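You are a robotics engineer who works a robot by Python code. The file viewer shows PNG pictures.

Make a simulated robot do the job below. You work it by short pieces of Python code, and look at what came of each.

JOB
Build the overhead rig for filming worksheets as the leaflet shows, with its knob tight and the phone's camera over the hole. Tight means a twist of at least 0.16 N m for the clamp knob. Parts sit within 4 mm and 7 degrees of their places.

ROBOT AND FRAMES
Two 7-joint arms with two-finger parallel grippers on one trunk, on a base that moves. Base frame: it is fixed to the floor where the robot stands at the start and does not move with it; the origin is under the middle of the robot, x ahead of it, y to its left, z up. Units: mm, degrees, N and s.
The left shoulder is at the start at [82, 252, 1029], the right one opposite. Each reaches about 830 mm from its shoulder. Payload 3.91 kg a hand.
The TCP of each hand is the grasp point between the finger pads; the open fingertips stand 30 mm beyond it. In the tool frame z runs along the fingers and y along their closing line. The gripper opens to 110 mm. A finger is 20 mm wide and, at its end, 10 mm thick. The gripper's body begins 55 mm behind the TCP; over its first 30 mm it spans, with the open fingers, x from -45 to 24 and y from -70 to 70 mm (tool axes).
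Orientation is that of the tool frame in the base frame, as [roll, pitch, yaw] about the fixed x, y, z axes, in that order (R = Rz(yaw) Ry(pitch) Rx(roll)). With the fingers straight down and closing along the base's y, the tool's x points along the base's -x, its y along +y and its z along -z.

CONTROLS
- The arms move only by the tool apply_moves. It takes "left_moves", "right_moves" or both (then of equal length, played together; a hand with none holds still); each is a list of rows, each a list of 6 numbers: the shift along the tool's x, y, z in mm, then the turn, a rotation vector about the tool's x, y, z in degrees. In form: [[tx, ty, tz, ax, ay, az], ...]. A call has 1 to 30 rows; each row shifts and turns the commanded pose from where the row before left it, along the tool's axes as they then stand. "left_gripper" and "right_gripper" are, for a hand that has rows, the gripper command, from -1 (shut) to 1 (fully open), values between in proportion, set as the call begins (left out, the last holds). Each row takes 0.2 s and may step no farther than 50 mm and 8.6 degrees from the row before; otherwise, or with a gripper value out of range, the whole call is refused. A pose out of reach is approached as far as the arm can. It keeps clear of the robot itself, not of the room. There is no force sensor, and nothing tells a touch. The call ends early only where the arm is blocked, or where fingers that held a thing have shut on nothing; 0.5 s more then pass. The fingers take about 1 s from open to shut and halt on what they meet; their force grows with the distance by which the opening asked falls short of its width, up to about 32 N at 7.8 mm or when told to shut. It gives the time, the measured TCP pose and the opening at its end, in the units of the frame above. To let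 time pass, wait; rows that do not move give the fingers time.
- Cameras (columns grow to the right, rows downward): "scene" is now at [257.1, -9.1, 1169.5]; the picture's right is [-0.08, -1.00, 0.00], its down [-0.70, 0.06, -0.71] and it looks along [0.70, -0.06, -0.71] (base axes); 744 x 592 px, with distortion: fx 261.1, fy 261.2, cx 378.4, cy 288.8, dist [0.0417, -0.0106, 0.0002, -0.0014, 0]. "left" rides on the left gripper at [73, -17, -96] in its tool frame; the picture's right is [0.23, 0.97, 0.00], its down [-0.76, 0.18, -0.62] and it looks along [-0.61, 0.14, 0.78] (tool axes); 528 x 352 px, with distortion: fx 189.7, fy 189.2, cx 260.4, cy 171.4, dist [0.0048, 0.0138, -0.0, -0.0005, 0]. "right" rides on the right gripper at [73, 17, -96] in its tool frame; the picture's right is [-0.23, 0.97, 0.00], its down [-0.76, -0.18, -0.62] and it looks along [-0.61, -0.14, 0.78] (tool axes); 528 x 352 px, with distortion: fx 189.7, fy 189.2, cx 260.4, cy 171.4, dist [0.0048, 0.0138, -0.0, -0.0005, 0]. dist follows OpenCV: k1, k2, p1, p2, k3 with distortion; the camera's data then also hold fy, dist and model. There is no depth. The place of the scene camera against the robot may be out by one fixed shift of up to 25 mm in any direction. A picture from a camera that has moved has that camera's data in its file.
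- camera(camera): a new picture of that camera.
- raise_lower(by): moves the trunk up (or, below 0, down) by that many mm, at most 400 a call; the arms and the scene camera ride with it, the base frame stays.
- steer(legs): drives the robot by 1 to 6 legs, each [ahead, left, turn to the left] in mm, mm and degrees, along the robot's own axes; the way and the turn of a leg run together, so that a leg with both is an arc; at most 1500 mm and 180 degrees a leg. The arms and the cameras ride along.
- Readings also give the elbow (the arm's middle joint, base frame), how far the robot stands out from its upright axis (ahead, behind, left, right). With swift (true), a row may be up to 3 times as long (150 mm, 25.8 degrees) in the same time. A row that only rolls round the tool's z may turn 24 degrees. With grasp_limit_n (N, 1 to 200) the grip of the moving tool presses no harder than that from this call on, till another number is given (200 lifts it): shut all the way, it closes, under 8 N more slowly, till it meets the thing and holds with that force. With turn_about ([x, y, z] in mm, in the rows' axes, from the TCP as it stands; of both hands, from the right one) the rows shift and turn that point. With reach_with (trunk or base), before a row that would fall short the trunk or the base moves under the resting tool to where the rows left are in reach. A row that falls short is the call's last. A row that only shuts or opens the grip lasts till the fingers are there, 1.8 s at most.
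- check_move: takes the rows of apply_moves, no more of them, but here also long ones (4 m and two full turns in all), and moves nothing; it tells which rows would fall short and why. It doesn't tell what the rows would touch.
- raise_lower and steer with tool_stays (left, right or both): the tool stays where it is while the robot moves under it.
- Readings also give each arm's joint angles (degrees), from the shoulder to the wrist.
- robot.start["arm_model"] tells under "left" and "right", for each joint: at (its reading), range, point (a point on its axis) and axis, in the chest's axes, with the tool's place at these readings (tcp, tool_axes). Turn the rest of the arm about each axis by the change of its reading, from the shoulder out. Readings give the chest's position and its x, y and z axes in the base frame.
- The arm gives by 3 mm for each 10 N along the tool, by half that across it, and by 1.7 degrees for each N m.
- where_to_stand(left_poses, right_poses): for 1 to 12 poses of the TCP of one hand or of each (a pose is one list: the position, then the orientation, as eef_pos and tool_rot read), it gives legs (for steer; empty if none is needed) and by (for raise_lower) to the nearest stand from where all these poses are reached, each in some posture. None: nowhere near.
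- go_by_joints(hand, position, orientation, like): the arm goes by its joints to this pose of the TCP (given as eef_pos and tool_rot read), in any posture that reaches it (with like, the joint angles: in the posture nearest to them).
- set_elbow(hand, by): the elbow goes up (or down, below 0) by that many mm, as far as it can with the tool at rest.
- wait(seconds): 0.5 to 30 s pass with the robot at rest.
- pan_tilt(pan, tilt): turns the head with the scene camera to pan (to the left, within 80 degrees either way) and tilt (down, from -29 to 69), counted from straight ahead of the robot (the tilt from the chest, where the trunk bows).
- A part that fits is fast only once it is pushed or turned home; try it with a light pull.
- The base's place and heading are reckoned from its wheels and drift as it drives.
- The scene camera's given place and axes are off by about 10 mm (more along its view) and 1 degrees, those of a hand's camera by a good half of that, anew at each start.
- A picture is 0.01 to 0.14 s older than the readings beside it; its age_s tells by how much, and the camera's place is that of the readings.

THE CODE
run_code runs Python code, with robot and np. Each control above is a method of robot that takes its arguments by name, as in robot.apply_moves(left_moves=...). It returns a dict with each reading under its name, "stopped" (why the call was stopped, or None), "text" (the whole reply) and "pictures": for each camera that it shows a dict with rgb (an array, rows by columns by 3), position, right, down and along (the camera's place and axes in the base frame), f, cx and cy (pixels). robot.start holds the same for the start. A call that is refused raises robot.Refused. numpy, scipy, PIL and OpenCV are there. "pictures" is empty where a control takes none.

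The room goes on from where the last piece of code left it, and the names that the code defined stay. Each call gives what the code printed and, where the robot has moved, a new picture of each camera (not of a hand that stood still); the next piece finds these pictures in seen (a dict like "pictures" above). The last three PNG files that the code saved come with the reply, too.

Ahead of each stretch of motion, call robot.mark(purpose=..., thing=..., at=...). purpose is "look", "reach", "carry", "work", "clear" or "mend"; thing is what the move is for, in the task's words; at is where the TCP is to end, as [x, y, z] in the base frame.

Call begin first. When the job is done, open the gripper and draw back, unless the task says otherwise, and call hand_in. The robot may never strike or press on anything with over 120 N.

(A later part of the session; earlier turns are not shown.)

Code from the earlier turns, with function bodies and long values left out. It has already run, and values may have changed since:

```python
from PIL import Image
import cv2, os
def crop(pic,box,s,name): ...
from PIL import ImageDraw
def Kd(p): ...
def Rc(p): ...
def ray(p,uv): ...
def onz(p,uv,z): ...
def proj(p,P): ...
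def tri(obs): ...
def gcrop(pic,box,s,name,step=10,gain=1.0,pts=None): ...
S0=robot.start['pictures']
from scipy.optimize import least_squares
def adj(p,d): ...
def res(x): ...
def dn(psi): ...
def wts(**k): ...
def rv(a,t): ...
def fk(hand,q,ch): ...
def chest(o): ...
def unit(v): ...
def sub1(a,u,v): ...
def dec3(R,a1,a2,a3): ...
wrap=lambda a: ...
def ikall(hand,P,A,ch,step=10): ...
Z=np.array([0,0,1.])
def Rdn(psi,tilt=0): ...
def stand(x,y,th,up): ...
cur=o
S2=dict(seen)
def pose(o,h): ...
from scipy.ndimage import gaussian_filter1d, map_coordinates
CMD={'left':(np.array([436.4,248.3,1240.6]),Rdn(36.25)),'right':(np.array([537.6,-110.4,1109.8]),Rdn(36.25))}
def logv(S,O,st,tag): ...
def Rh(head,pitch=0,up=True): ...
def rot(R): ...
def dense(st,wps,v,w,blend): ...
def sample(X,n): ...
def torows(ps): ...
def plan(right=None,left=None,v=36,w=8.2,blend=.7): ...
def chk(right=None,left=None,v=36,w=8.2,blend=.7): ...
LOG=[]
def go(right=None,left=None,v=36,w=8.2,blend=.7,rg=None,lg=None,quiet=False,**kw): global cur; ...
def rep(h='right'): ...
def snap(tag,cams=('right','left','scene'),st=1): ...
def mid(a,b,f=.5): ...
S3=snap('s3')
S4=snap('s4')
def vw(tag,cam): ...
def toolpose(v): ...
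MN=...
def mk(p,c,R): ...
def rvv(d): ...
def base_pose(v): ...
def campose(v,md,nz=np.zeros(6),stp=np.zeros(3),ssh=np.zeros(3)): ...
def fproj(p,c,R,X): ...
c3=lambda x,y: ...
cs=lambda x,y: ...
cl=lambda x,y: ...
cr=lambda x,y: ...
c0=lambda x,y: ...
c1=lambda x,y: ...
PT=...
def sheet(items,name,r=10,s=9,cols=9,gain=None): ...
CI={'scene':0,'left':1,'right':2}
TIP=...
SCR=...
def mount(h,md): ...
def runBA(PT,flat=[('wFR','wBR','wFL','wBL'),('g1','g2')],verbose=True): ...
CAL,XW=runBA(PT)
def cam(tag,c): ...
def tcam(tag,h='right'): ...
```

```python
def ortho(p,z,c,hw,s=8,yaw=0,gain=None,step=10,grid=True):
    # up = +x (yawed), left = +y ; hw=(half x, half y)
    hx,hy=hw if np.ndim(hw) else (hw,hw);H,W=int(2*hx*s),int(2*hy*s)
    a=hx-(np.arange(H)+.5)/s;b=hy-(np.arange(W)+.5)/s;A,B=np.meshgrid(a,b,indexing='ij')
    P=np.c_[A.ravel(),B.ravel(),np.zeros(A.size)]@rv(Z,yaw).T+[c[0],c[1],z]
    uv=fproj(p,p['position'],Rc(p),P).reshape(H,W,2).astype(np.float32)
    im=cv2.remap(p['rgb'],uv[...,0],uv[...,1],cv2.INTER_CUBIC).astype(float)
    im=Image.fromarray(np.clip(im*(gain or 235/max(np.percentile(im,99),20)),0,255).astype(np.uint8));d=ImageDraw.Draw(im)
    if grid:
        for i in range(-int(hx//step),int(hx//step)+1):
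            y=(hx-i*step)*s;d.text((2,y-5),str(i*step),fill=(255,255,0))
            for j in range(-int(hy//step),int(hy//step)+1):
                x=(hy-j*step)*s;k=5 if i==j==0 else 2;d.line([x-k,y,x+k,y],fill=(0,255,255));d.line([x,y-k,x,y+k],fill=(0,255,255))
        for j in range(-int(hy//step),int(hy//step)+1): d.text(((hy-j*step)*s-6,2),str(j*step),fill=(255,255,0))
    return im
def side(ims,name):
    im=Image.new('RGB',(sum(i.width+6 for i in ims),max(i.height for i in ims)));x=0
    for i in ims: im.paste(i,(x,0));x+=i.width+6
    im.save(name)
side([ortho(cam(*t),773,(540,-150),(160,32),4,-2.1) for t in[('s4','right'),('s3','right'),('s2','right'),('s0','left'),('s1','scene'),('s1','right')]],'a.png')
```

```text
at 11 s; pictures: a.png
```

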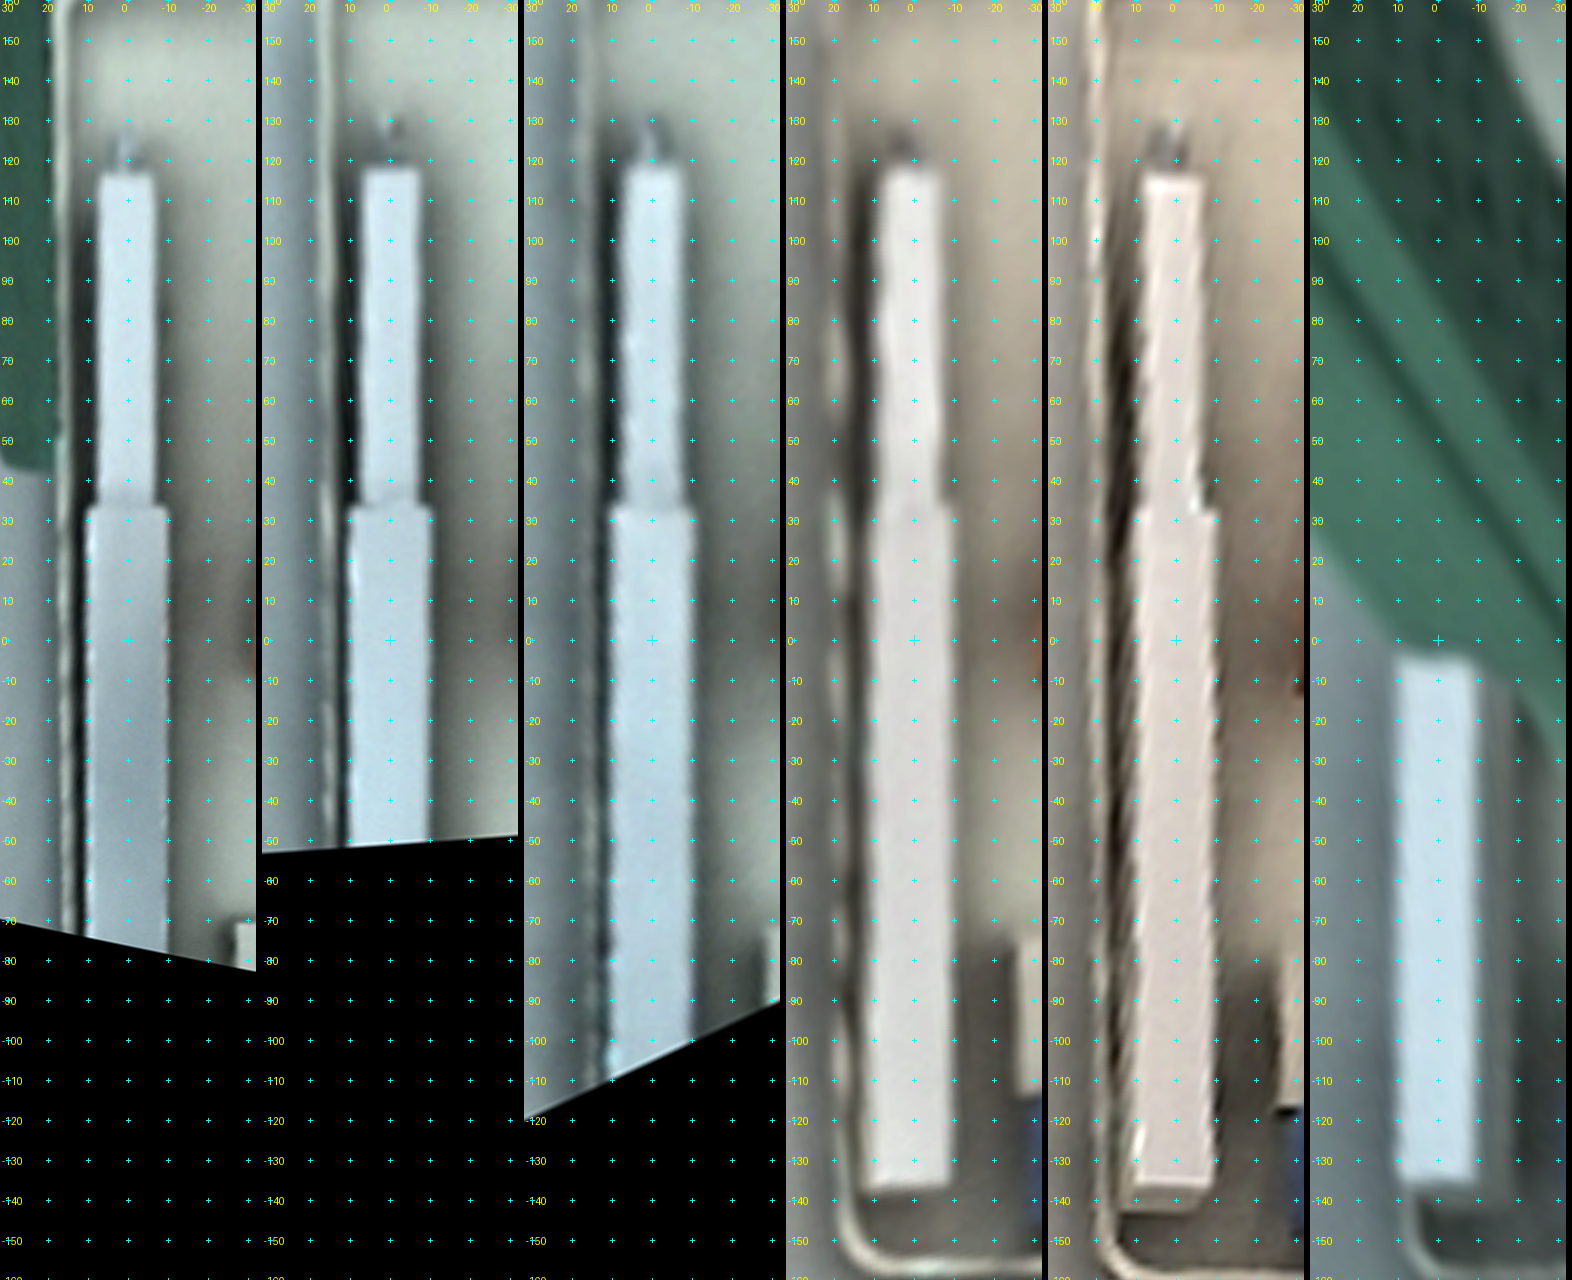

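```python
robot.mark(purpose='reach',thing='post',at=[546,-150,791])
ok=go(right=[([547,-150.4,820],Rdn(-2.2)),([547,-150.4,791.3],Rdn(-2.2))],v=20)
def grip(g,h='right',**kw):
    global cur
    cur=robot.apply_moves(**{h+'_moves':[[0]*6],h+'_gripper':float(np.clip(g/55-1,-1,1))},**kw)
    LOG.append((dict(CMD),{k:x for k,x in cur.items() if k!='pictures'}))
    if cur['stopped']:print('STOPPED',cur['stopped'])
    rep(h)
snap('p0')
if ok: grip(0)
snap('p1');
```

```text
right t 12.1 cmd [ 547.  -150.4  791.3] err [-0.4  0.9  0.9] [-0.1 -0.1  0.1] gap 34.3 q [ -9.  63.  15. 129.  59. -87.  67.] elb [ 392. -416. 1009.] ch [98.7, 54.9, 1155.0]
right t 12.7 cmd [ 547.  -150.4  791.3] err [-0.3  0.7  0.9] [-0.11 -0.2  -0.1 ] gap 19.5 q [ -9.  63.  15. 129.  59. -87.  67.] elb [ 391. -414. 1011.] ch [98.7, 54.9, 1155.0]
at 13 s; pictures: scene, right
```

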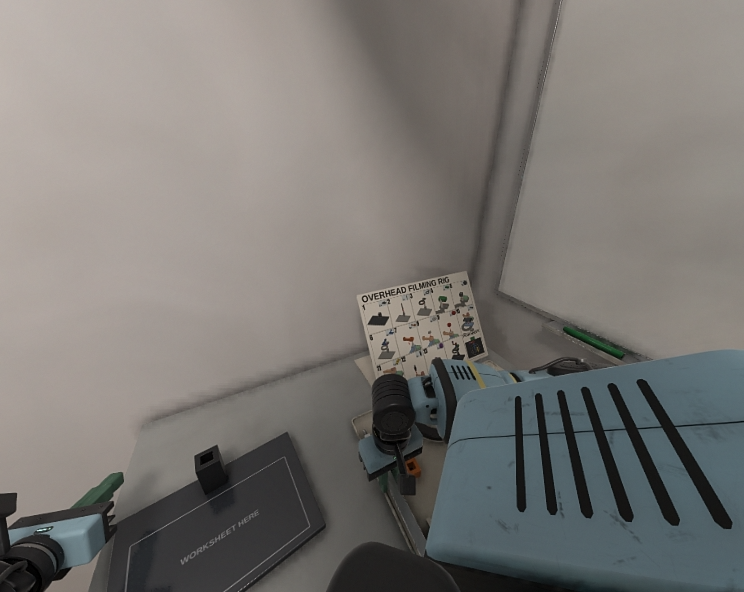

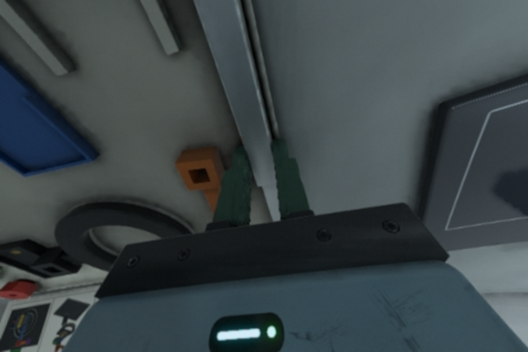

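```python
YAW=np.degrees(np.arctan2(*(XW['wBL']-XW['wBR']+XW['wFL']-XW['wFR'])[1::-1]))-90;print(YAW)
RP=Rh(90+YAW,0,False);SK=XW['sock'].copy();bot=np.array([143,0,29.])
Pf=SK+[0,0,8]-RP@bot;print(Pf)
R0=CMD['right'][1]
def sl(a,b,f): return a@rvv(f*rot(a.T@b))
wp=[([552,-150.6,835],R0),([610,-125,920],sl(R0,RP,.3)),([700,20,1005],sl(R0,RP,.85)),(Pf+[0,-10,18],RP),(Pf,RP)]
chk(right=wp);chk(right=wp+[(Pf-[0,0,85],RP)])
PS,n=plan(wp)
for P,R in PS['right']: print(P,P+R@bot,P+R@[-130,0,29],P+R@[110,17,-100])
```

```text
6.44440592391976
[726.7  124.37 984.59]
19 every row is in reach
21 every row is in reach
[ 547.  -150.4  791.3] [ 404.11 -144.91  762.3 ] [ 676.9  -155.39  762.3 ] [ 437.73 -129.19  891.3 ]
[ 548.87 -150.25  804.26] [ 406.05 -145.13  774.87] [ 678.88 -154.73  775.62] [ 439.25 -129.7   904.01]
[ 553.74 -149.19  827.93] [ 411.33 -146.08  796.34] [ 684.24 -150.9   801.31] [ 442.22 -132.3   926.24]
[ 563.33 -145.53  850.51] [ 422.73 -148.58  811.62] [ 694.86 -138.42  830.79] [ 446.24 -140.51  943.54]
[ 575.06 -140.42  868.77] [ 438.14 -151.09  819.5 ] [ 706.61 -121.77  859.39] [ 451.93 -151.7   953.02]
[ 587.1  -135.09  886.43] [ 455.37 -152.46  826.13] [ 716.93 -105.42  888.61] [ 459.75 -162.94  959.88]
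[ 599.07 -129.35  903.77] [ 473.85 -152.05  832.39] [725.43 -89.78 918.16] [ 469.7  -173.12  964.89]
[ 610.54 -120.62  918.95] [ 493.03 -147.21  836.65] [731.77 -72.51 945.98] [ 481.38 -179.35  966.45]
[ 621.16 -106.71  930.39] [ 512.4  -135.64  837.53] [735.66 -51.56 970.23] [ 494.42 -179.17  963.23]
[631.39 -90.53 940.2 ] [ 532.27 -120.24  837.32] [737.72 -29.97 992.79] [ 509.27 -175.23  957.59]
[641.58 -74.12 949.83] [ 552.82 -103.    837.68] [ 738.43   -9.87 1014.89] [ 526.18 -169.34  951.3 ]
[651.78 -57.69 959.46] [573.88 -84.18 838.95] [ 738.01    8.44 1036.46] [ 545.05 -161.54  944.8 ]
[661.97 -41.27 969.08] [595.27 -63.84 841.29] [ 736.66   24.92 1057.3 ] [ 565.73 -151.67  938.41]
[672.16 -24.85 978.71] [616.76 -42.03 844.83] [ 734.58   39.56 1077.18] [ 588.04 -139.61  932.43]
[682.35  -8.39 988.31] [638.15 -18.84 849.65] [ 732.02   52.44 1095.9 ] [ 611.73 -125.24  927.11]
[692.49   9.04 997.3 ] [659.08   6.48 855.29] [ 729.26   64.61 1112.63] [ 636.36 -107.61  922.26]
[ 702.35   31.83 1002.89] [678.71  37.73 859.02] [ 726.87   80.93 1124.25] [660.75 -82.55 915.85]
[ 711.77   61.92 1003.68] [696.59  76.34 859.28] [ 725.19  103.89 1129.37] [684.02 -48.61 906.71]
[ 720.33   93.29 1000.59] [712.2  115.82 856.66] [ 724.05  127.99 1129.13] [705.21 -12.4  895.76]
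[725.06 114.87 991.46] [720.59 142.06 848.17] [ 723.58  145.23 1121.14] [716.97  12.4  882.72]
[726.7  124.37 984.59] [723.44 153.19 841.59] [ 723.44  153.19 1114.59] [721.03  23.1  874.59]
at 13 s; pictures: scene
```

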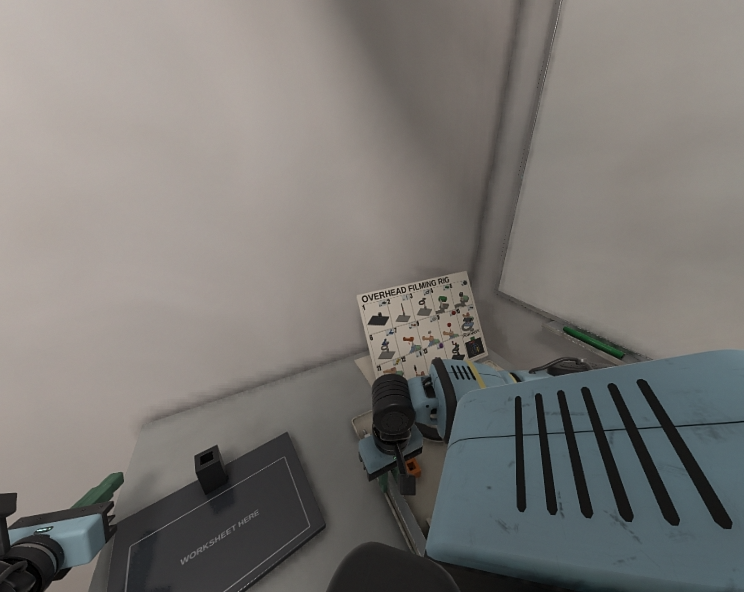

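```python
robot.mark(purpose='carry',thing='post',at=[float(x) for x in Pf])
go(right=wp);S=snap('p2')
gcrop(S['left'],(330,20,528,220),5,'a.png',10,1.2)
gcrop(S['scene'],(110,280,300,510),5,'b.png',10,1.3)
```

```text
right t 17.7 cmd [726.7  124.37 984.59] err [0.1  0.83 1.91] [0.17 0.11 0.26] gap 19.5 q [ 50.  33.   3.  83. 112. -68. -69.] elb [ 481. -201.  906.] ch [98.9, 54.3, 1156.6]
at 18 s; pictures: scene, right, a.png, b.png
```

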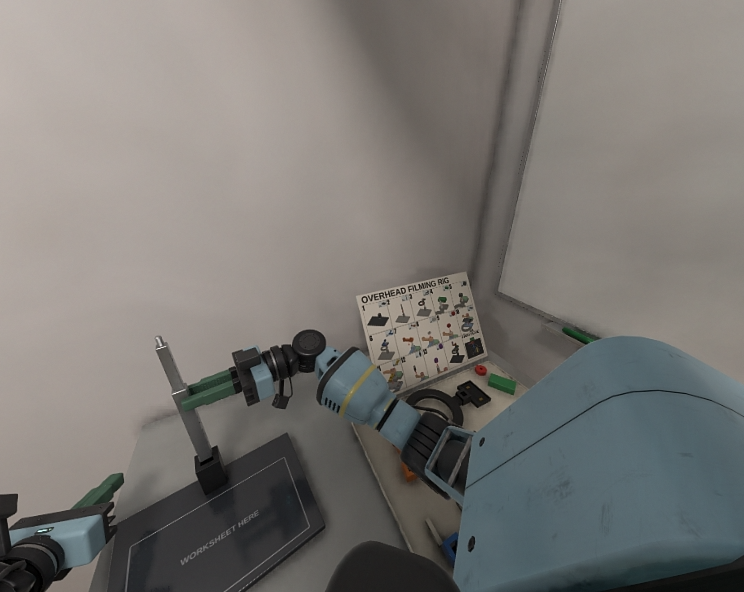

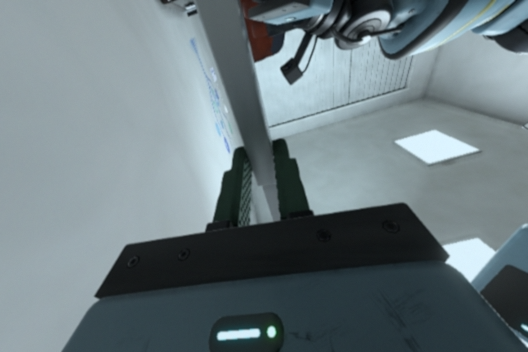

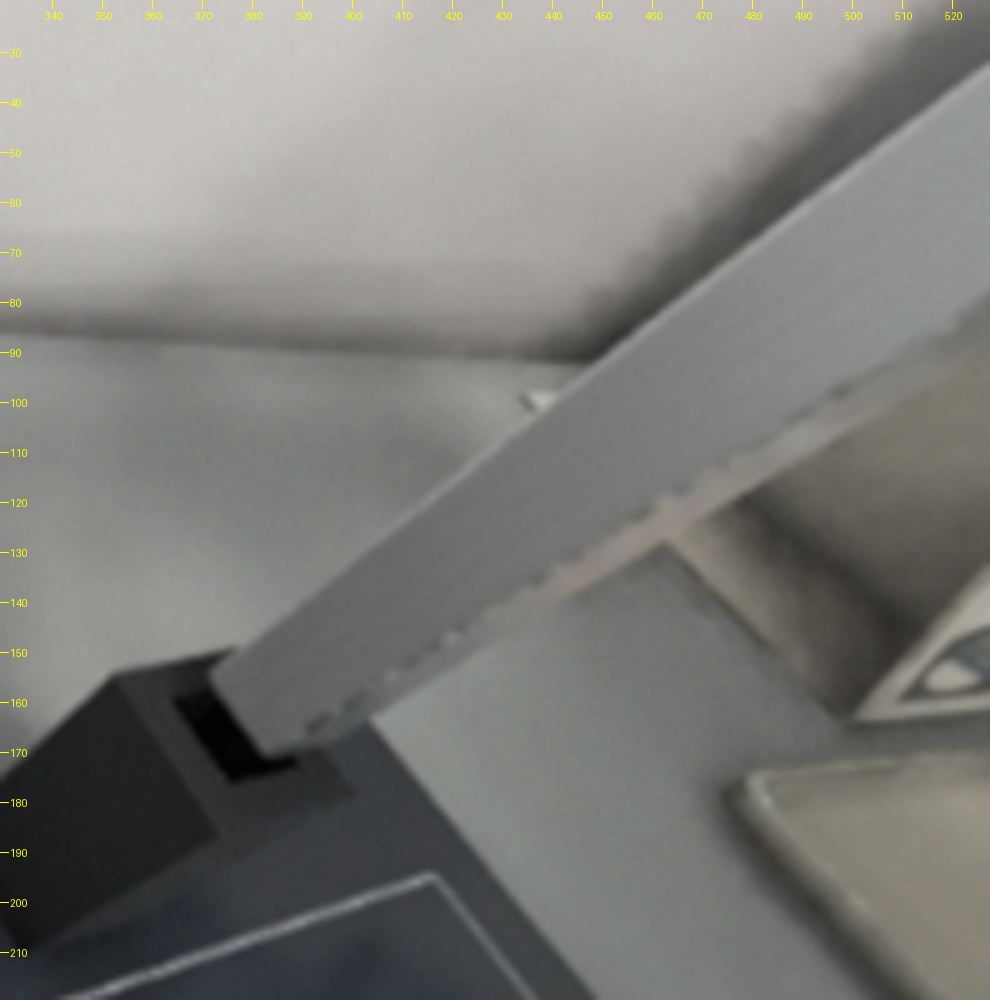

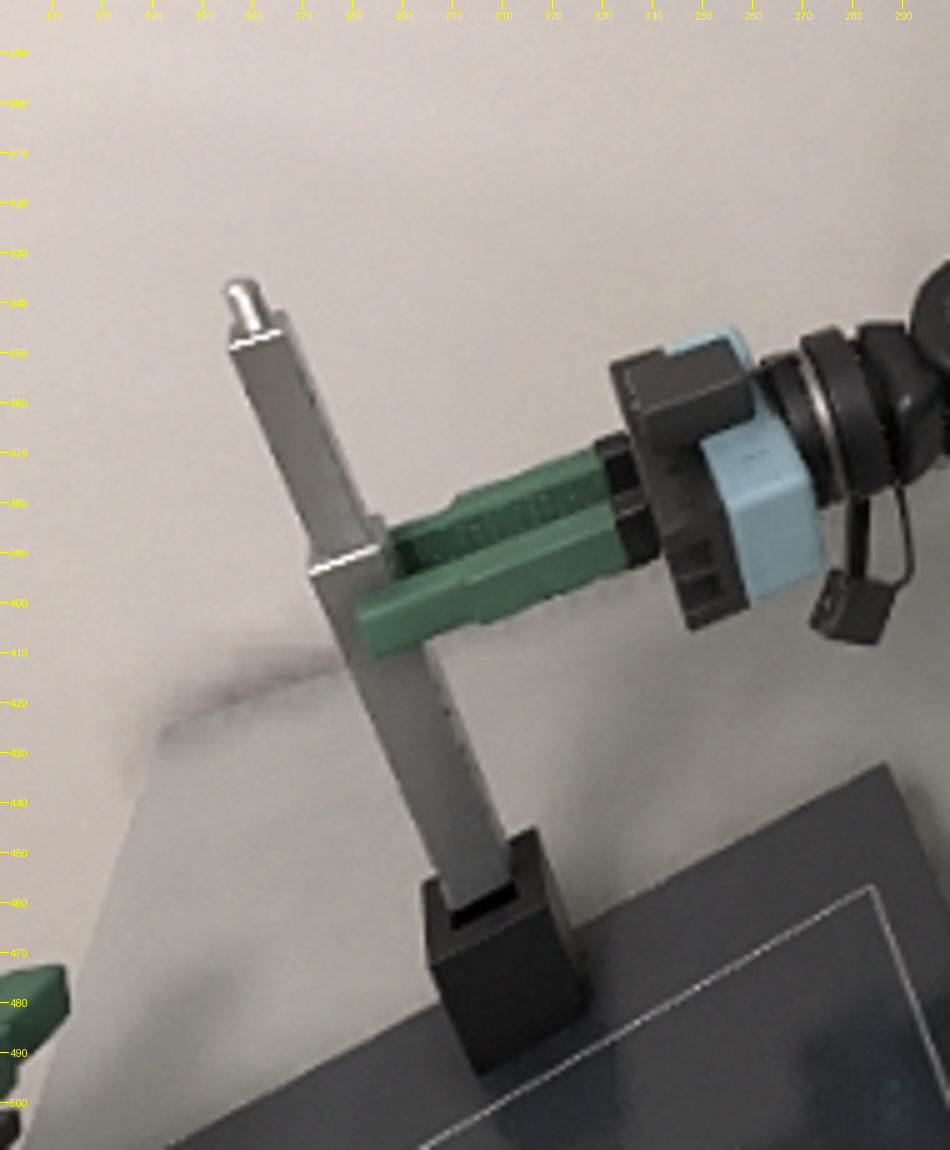

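```python
def pj(p,X): return fproj(p,p['position'],p['R'] if 'R' in p else Rc(p),np.array(X,float))
def sq(c,w,yaw=0,R=None):
    wx,wy=w if np.ndim(w) else (w,w);R=rv(Z,yaw) if R is None else R
    return np.array([[1,1,0],[-1,1,0],[-1,-1,0],[1,-1,0]])*[wx/2,wy/2,0]@R.T+c
def loop(P): return [(P[i],P[(i+1)%len(P)]) for i in range(len(P))]
def circ(c,r,n=24,R=np.eye(3)):
    t=np.arange(n)*2*np.pi/n;return np.c_[r*np.cos(t),r*np.sin(t),0*t]@R.T+c
def box(c,w,h,yaw=0,R=None):
    R=rv(Z,yaw) if R is None else R;a=sq(np.array(c,float),w,R=R);b=a+R[:,2]*h;return loop(a)+loop(b)+list(zip(a,b))
def virt(p,X,hw,s=10,segs=(),up=Z,gain=None,gam=1):
    hx,hy=hw if np.ndim(hw) else (hw,hw);X=np.array(X,float);c=p['position'];a=unit(X-c);rr=unit(np.cross(a,up));dd=np.cross(a,rr);D=np.linalg.norm(X-c)
    W,H=int(2*hx*s),int(2*hy*s);U,Vv=np.meshgrid((np.arange(W)+.5)/s-hx,(np.arange(H)+.5)/s-hy)
    uv=pj(p,X+U.reshape(-1,1)*rr+Vv.reshape(-1,1)*dd).reshape(H,W,2).astype(np.float32)
    im=cv2.remap(p['rgb'],uv[...,0],uv[...,1],cv2.INTER_CUBIC).astype(float)
    im=Image.fromarray((255*np.clip(im*(gain or 240/max(np.percentile(im,99),20))/255,0,1)**gam).astype(np.uint8));d=ImageDraw.Draw(im)
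    def f(P): q=P-c;return ((q@rr/(q@a)*D+hx)*s,(q@dd/(q@a)*D+hy)*s)
    for sg,col in zip(segs,[(0,255,255),(255,255,0),(255,0,255),(0,255,0)]):
        for e in sg: d.line([f(e[0]),f(e[1])],fill=col)
    return im
def edges(p,P0,P1,kind='step',rng=2.5,thr=3,trim=1.5,sp=1.0):
    a,b=pj(p,[P0,P1]);L=np.linalg.norm(b-a);n=int(min(max((L-2*trim)/sp,0)+1,40));tr=min(trim/L,.5)
    t=np.linspace(tr,1-tr,n) if n>1 else np.array([.5]);X=P0+t[:,None]*(P1-P0);u=pj(p,X);d=pj(p,X+.01*(P1-P0))-u;d/=np.linalg.norm(d,axis=1,keepdims=True);N=np.c_[-d[:,1],d[:,0]]
    o=np.arange(-rng-1,rng+1.01,.125);G=(u[:,None]+o[None,:,None]*N[:,None]).astype(np.float32);H,W=p['rgb'].shape[:2]
    okk=(G[...,0].min(1)>1)&(G[...,0].max(1)<W-2)&(G[...,1].min(1)>1)&(G[...,1].max(1)<H-2)
    pr=cv2.remap(p['rgb'].astype(np.float32),G[...,0],G[...,1],cv2.INTER_CUBIC)
    if kind=='ridge': g=gaussian_filter1d(pr.mean(2),3,axis=1);g=g-g.min(1,keepdims=True)
    else:
        g=gaussian_filter1d(pr,4,axis=1,order=1)*8
        g=np.linalg.norm(g,axis=2)/1.73 if kind=='step' else (g.mean(2)*kind if np.ndim(kind)==0 else np.abs(g@np.array(kind,float)))
    g=g[:,8:-8];oo=o[8:-8];i=g.argmax(1);okk&=(i>0)&(i<len(oo)-1)&(g.max(1)>thr)
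    return t[okk],(u+oo[i][:,None]*N)[okk],N[okk]
def efit(fn,x0,sig,rngs=(3,2,1.5),px=.3,thr=3,verbose=True):
    # fn(x)-> list of (cam,P0,P1,kind)
    x0=np.array(x0,float);x=x0.copy();sig=np.array(sig,float)
    for rng in rngs:
        ob=[edges(*e,rng=rng,thr=thr) for e in fn(x)]
        def res(x,sep=False):
            r=[((pj(e[0],e[1]+t[:,None]*(e[2]-e[1]))-u)*N).sum(1)/px if len(t) else np.zeros(0) for e,(t,u,N) in zip(fn(x),ob)]
            return r if sep else np.concatenate(r+[(x-x0)/sig])
        o=least_squares(res,x,loss='soft_l1',x_scale=sig,max_nfev=25);x=o.x
    if verbose:
        r=res(x,True);print('fit',x,'sd',np.sqrt(np.diag(np.linalg.inv(o.jac.T@o.jac))),'rms',round(float(np.sqrt(np.mean(np.concatenate(r)**2))*px),2),[(len(e),round(float(np.median(e))*px,1)) if len(e) else 0 for e in r] if len(r)<30 else '')
    return x
def nudge(p,d): return mk(p,p['position']+d[:3],rvv(d[3:6])@p['R'])
WL=np.array([XW[k] for k in('wFR','wBR','wBL','wFL')])
cs_=[cam('s4','left'),cam('s2','scene'),cam('s3','left'),cam('s3','right')]
x=efit(lambda x:[(c,a,b,'step') for c in cs_ for a,b in loop(sq(x[:3],x[3],x[5]))+loop(sq(x[:3],x[4],x[5]))],[*SK,20,37,YAW],[1,1,1,2,2,1])
SK=x[:3];HW,OW=x[3],x[4]
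def anchor(tag,c,more=lambda p:[]):
    p=cam(tag,c)
    def fn(d):
        q=nudge(p,d)
        L=[(WL[0],WL[1]),(WL[1],WL[1]+(.55 if c=='left' else 1)*(WL[2]-WL[1]))]
        if c=='scene':L+=[(WL[2],WL[3]),(WL[3],WL[0])]
        return [(q,a,b,'ridge') for a,b in L]+more(q)
    return nudge(p,efit(fn,np.zeros(6),[.8]*3+[.12]*3))
H4=loop(sq(SK,HW,YAW));O4=loop(sq(SK,OW,YAW))
cL=anchor('p2','left',lambda q:[(q,*e,'step') for e in (H4[0],H4[1],O4[0],O4[3])])
cS=anchor('p2','scene',lambda q:[(q,*e,'step') for e in (H4[1],O4[0],O4[1])])
def postsegs(x):
    R=rvv([x[3],x[4],0])@rv(Z,x[5]);return box(x[:3],20,170,R=R),box(x[:3]+R[:,2]*170,14,86,R=R)
def fn(x):
    A,B=postsegs(x)
    return [(cL,*A[i],'step') for i in(0,1,8,10)]+[(cS,*A[i],'step') for i in(1,9,11)]+[(cS,*B[i],'step') for i in(9,11)]
x=efit(fn,[*(SK+[0,0,9]),0,0,YAW],[2,2,2,1,1,1]);print(x[:3]-SK)
A,B=postsegs(x)
side([virt(c,SK+[0,0,10],30,12,[H4+O4,A]) for c in(cL,cS)],'a.png')
side([virt(c,SK+[0,0,140],(40,160),4,[H4+O4,A+B]) for c in(cL,cS,cam('p2','right'))],'b.png')
```

```text
fit [723.4  153.09 833.49  19.69  37.64   5.96] sd [0.05 0.05 0.04 0.11 0.07 0.2 ] rms 0.32 
fit [ 0.69 -1.85  0.48  0.25 -0.04  0.08] sd [0.4  0.34 0.36 0.04 0.06 0.06] rms 0.21 [(40, 0.0), (40, -0.0), (18, 0.4), (12, 0.1), (37, -0.1), (25, -0.0)]
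fit [ 0.9   0.5  -0.77 -0.05  0.13 -0.  ] sd [0.77 0.75 0.67 0.06 0.08 0.05] rms 0.18 [(40, -0.1), (40, -0.1), (17, -0.1), (20, 0.0), (12, 0.1), (14, -0.1), (25, -0.4)]
fit [723.65 152.38 842.8   -0.03  -0.27  10.31] sd [0.09 0.09 0.1  0.03 0.07 0.24] rms 0.41 [(19, -0.1), (12, 0.3), (21, -0.8), (17, -0.0), (12, 0.1), (40, -0.0), (30, -0.1), (39, -0.1), (40, 0.2)]
[ 0.25 -0.71  9.3 ]
at 18 s; pictures: a.png, b.png
```

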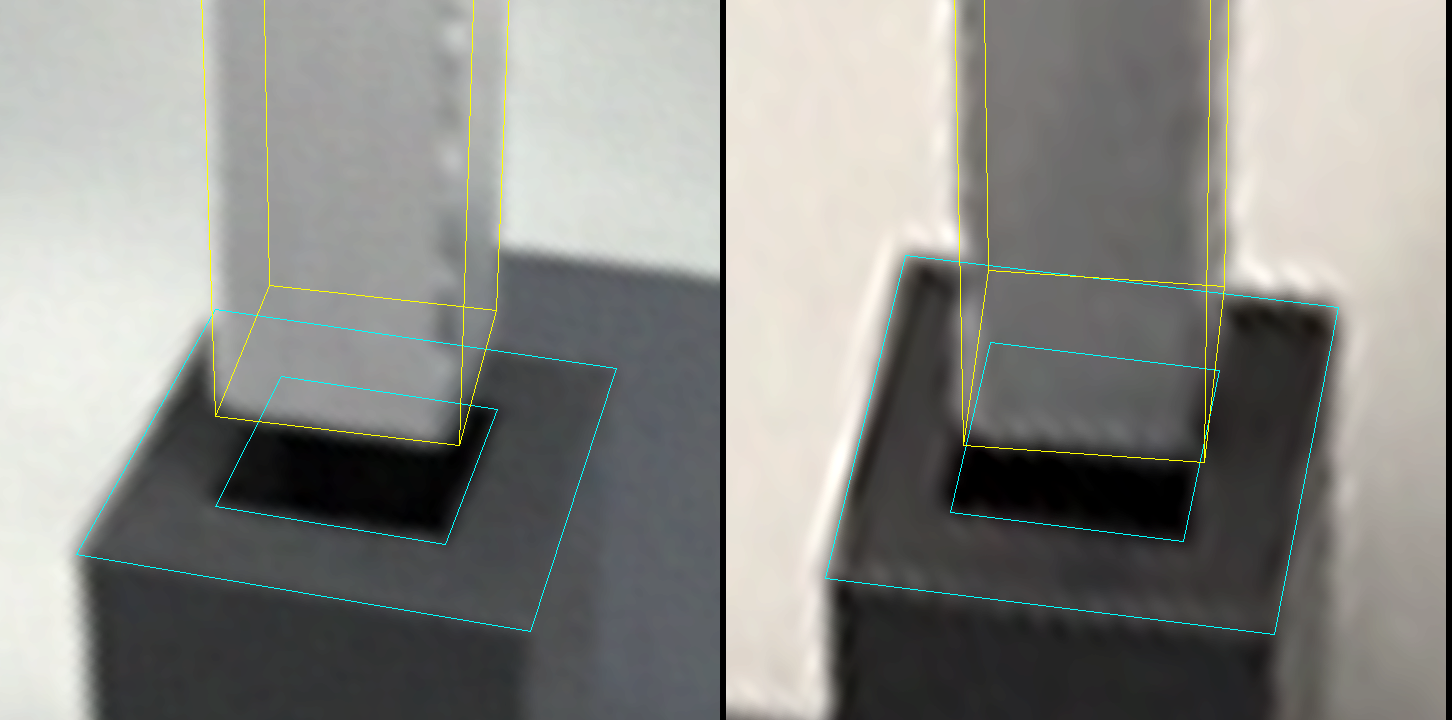

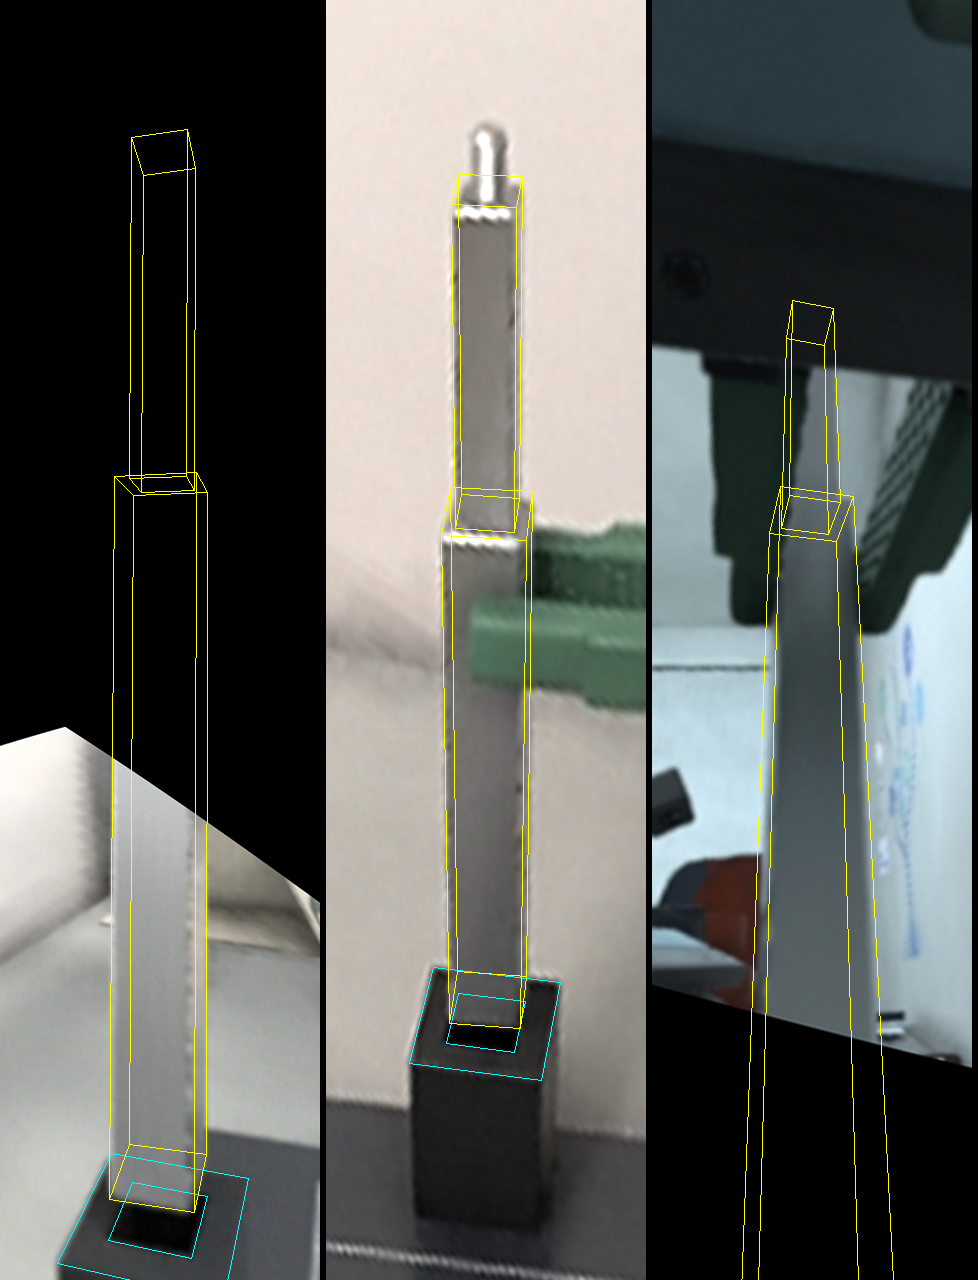

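```python
def postsegs(x):
    R=rvv([x[3],x[4],0])@rv(Z,x[5]);return box(x[:3],x[6],170,R=R),box(x[:3]+R[:,2]*170,x[7],86,R=R)
x=efit(fn,[*(SK+[0,0,9]),0,0,YAW+.2,19.3,13.7],[2,2,2,1,1,.1,1,1]);print(x[:3]-SK)
x2=efit(fn,[*(SK+[0,0,9]),0,0,YAW+.2,19.3,13.7],[2,2,2,1,1,3,1,1]);print(x2[:3]-SK)
A,B=postsegs(x)
side([virt(c,SK+[0,0,10],30,12,[H4+O4,A]) for c in(cL,cS)],'a.png')
side([virt(c,SK+[0,0,10],30,12,[]) for c in(cL,cam('s4','left'))],'b.png')
side([ortho(cam(*t),SK[2],SK,25,8,YAW,gain=3) for t in [('s4','left'),('s2','scene'),('s3','left'),('s3','right')]],'c.png')
```

```text
fit [723.43 152.31 842.41  -0.1   -0.08   6.63  19.02  13.06] sd [0.09 0.09 0.1  0.04 0.08 0.1  0.08 0.09] rms 0.38 [(18, -0.0), (11, 0.0), (23, -0.5), (17, 0.1), (11, 0.1), (40, 0.0), (33, -0.1), (39, 0.0), (40, 0.0)]
[ 0.03 -0.78  8.92]
fit [723.41 152.32 842.36  -0.1   -0.06   5.88  18.87  12.96] sd [0.1  0.09 0.12 0.04 0.09 0.74 0.17 0.14] rms 0.4 [(18, -0.1), (12, 0.0), (23, -0.4), (17, 0.2), (11, 0.1), (40, 0.0), (34, -0.1), (40, 0.0), (40, -0.0)]
[ 0.   -0.77  8.87]
at 18 s; pictures: a.png, b.png, c.png
```

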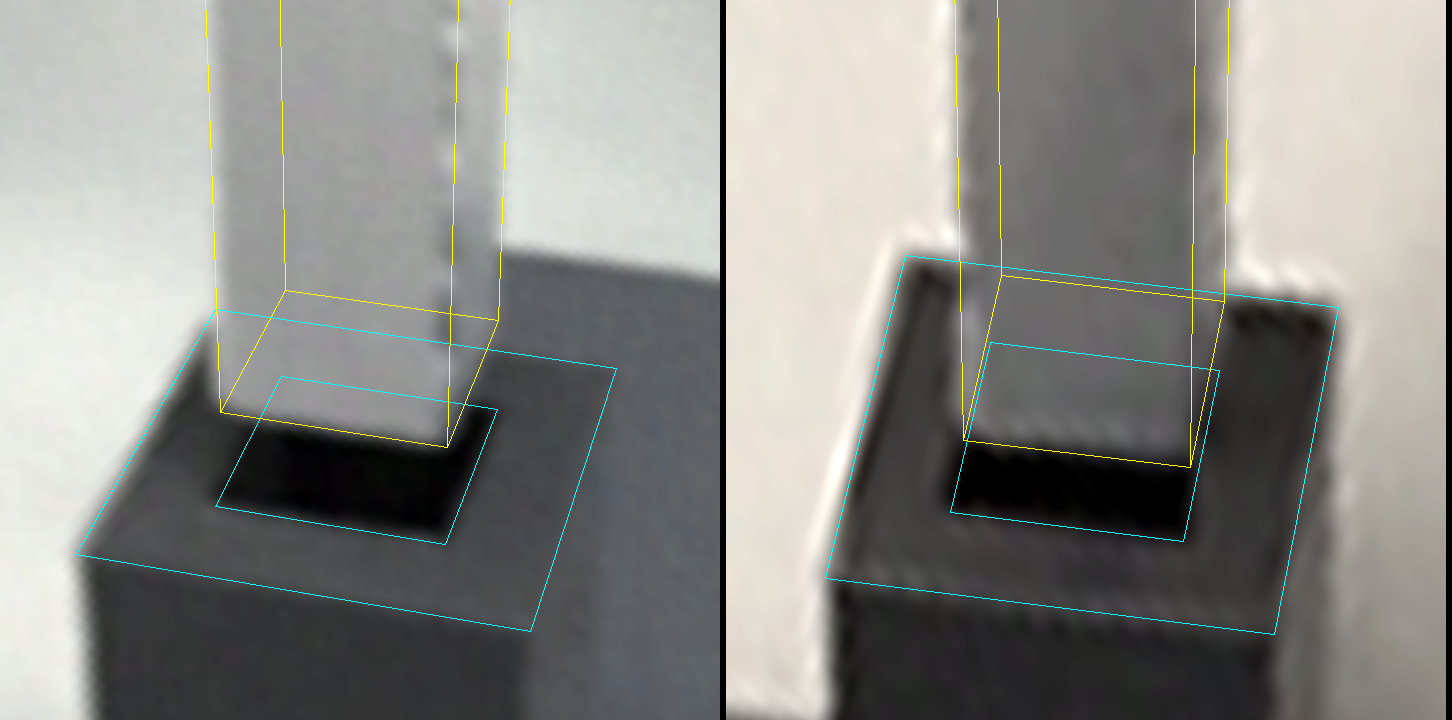

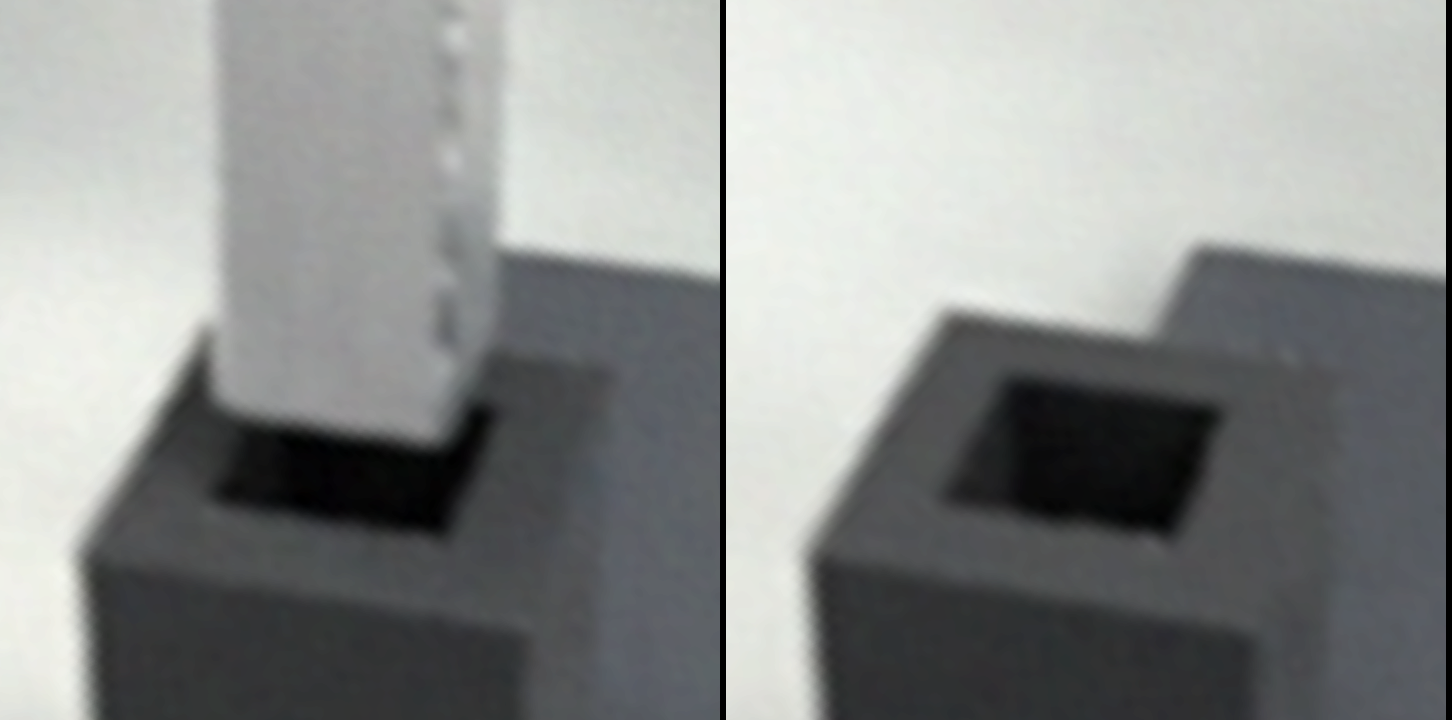

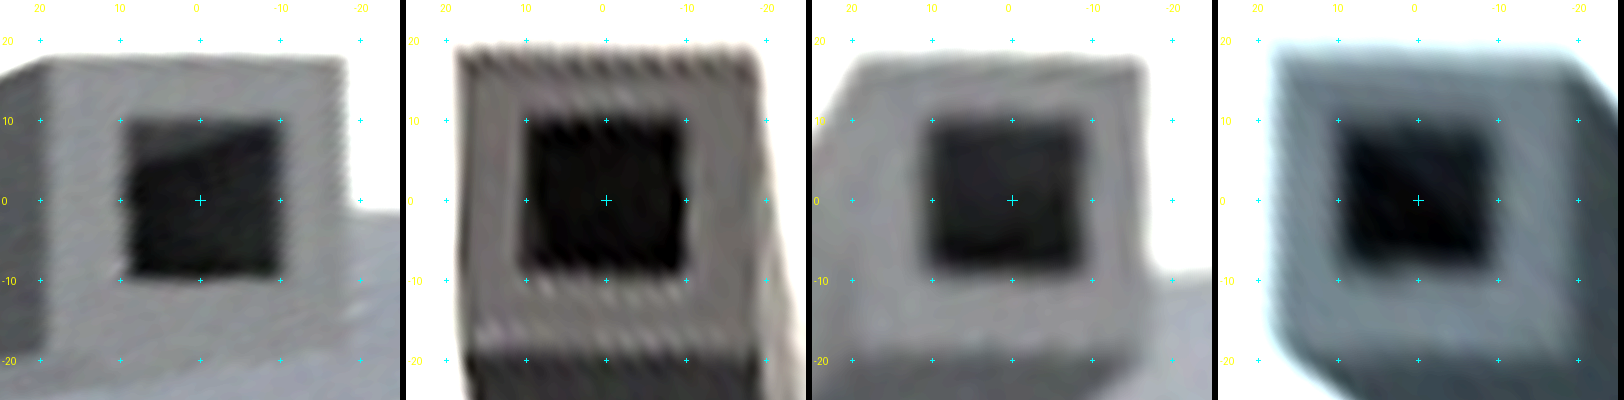

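```python
def rel(d,h='right',R=None,**kw):
    P,A=CMD[h];return go(**{h:[(P+np.array(d,float),A if R is None else R@A)]},**kw)
rel([0.1,0.7,-8],v=4);S=snap('p3')
cL=anchor('p3','left',lambda q:[(q,*e,'step') for e in (O4[0],O4[3])])
cS=anchor('p3','scene',lambda q:[(q,*e,'step') for e in (O4[0],O4[1])])
x=efit(fn,[*(SK+[0,0,1]),0,0,YAW+.2,19.1,13.2],[2,2,2,1,1,.1,1,1]);print(x[:3]-SK)
A,B=postsegs(x)
side([virt(c,SK+[0,0,10],30,12,[H4+O4,A]) for c in(cL,cS)],'a.png')
```

```text
right t 18.6 cmd [726.8  125.07 976.59] err [-0.1   1.03  0.81] [0.   0.   0.26] gap 19.5 q [ 50.  32.   3.  82. 112. -68. -70.] elb [ 483. -197.  903.] ch [99.0, 54.3, 1156.6]
fit [ 0.66 -1.89  0.89  0.32 -0.01  0.09] sd [0.48 0.35 0.39 0.05 0.07 0.07] rms 0.14 [(40, 0.0), (40, 0.0), (37, -0.0), (25, -0.0)]
fit [ 0.93  0.45 -0.5  -0.05  0.15 -0.02] sd [0.76 0.73 0.65 0.06 0.08 0.05] rms 0.2 [(40, -0.1), (40, -0.1), (16, -0.1), (20, 0.0), (14, -0.0), (25, -0.4)]
fit [724.13 152.82 834.63  -0.1   -0.11   6.63  19.12  12.89] sd [0.08 0.08 0.11 0.03 0.07 0.1  0.07 0.09] rms 0.39 [(17, -0.0), (12, -0.0), (25, -0.3), (20, 0.0), (11, 0.1), (40, 0.1), (31, -0.1), (40, -0.0), (39, -0.0)]
[ 0.72 -0.27  1.13]
at 19 s; pictures: scene, right, a.png
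```

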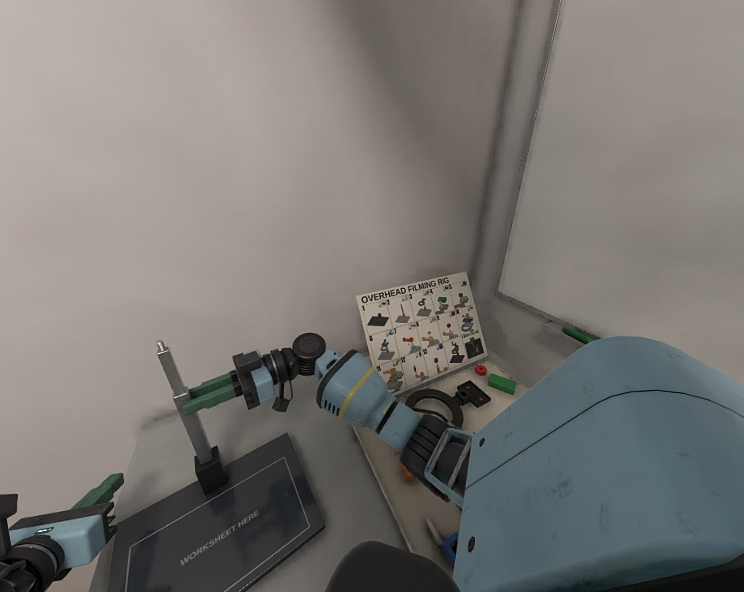

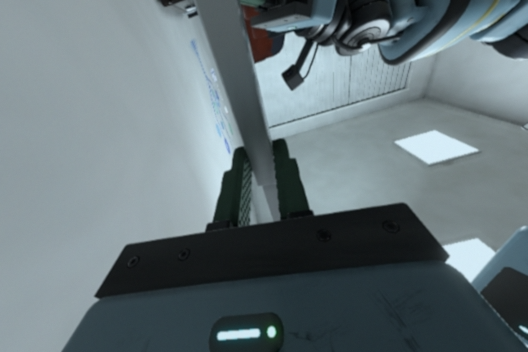

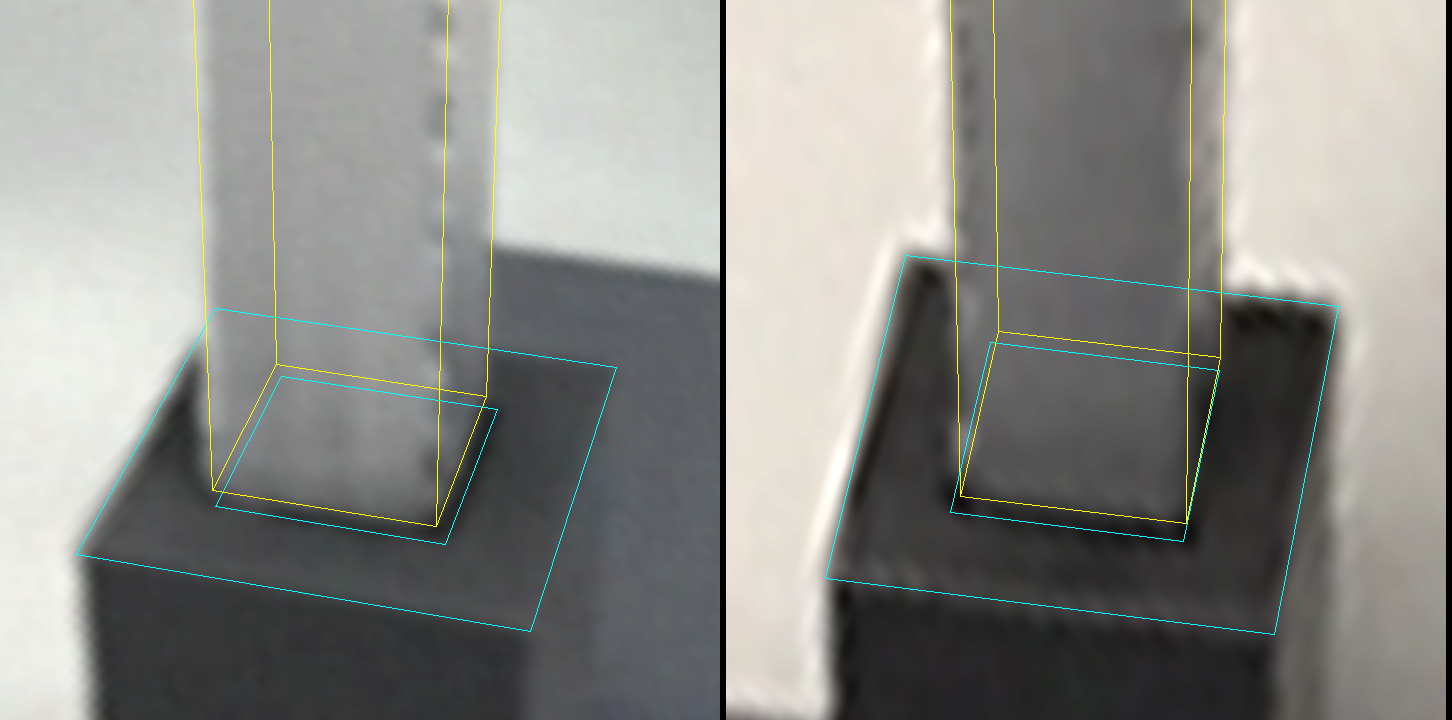

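```python
P,A=CMD['right']
go(right=[(P+[-.45,.2,-.5],A),(P+[-.45,.2,-4.5],A)],v=2,blend=0);S=snap('p4')
def shift(t0,t1,c,box_):
    a,b=[cv2.cvtColor(vw(t,c)['p']['rgb'],cv2.COLOR_RGB2GRAY).astype(np.float32) for t in(t0,t1)];x0,y0,x1,y1=box_
    T=a[y0:y1,x0:x1];m=40;X0,Y0=max(x0-m,0),max(y0-m,0);r=cv2.matchTemplate(b[Y0:y1+m,X0:x1+m],T,cv2.TM_CCOEFF_NORMED);j=cv2.minMaxLoc(r)[3]
    W=np.array([[1,0,X0+j[0]],[0,1,Y0+j[1]]],np.float32)
    try: cc,W=cv2.findTransformECC(T,b,W,cv2.MOTION_TRANSLATION,(3,100,1e-6),None,1)
    except Exception: cc=-1
    return W[:,2]-[x0,y0],round(cc,3)
print(shift('p2','p3','scene',(150,330,175,360)),shift('p3','p4','scene',(152,335,177,365)),shift('p3','p4','right',(252,170,278,200)))
side([virt(cam(t,'left'),SK+[0,0,10],30,12,[]) for t in('p3','p4')],'a.png')
```

```text
right t 19.4 cmd [726.35 125.27 972.09] err [0.25 0.63 4.31] [ 0.2  -0.04  0.16] gap 19.5 q [ 49.  32.   3.  82. 112. -68. -70.] elb [ 480. -199.  905.] ch [98.4, 54.0, 1156.8]
(array([1.71, 4.73]), 0.932) (array([0.15, 1.28]), 0.975) (array([-0.03, -0.  ]), 0.998)
at 19 s; pictures: scene, right, a.png
```

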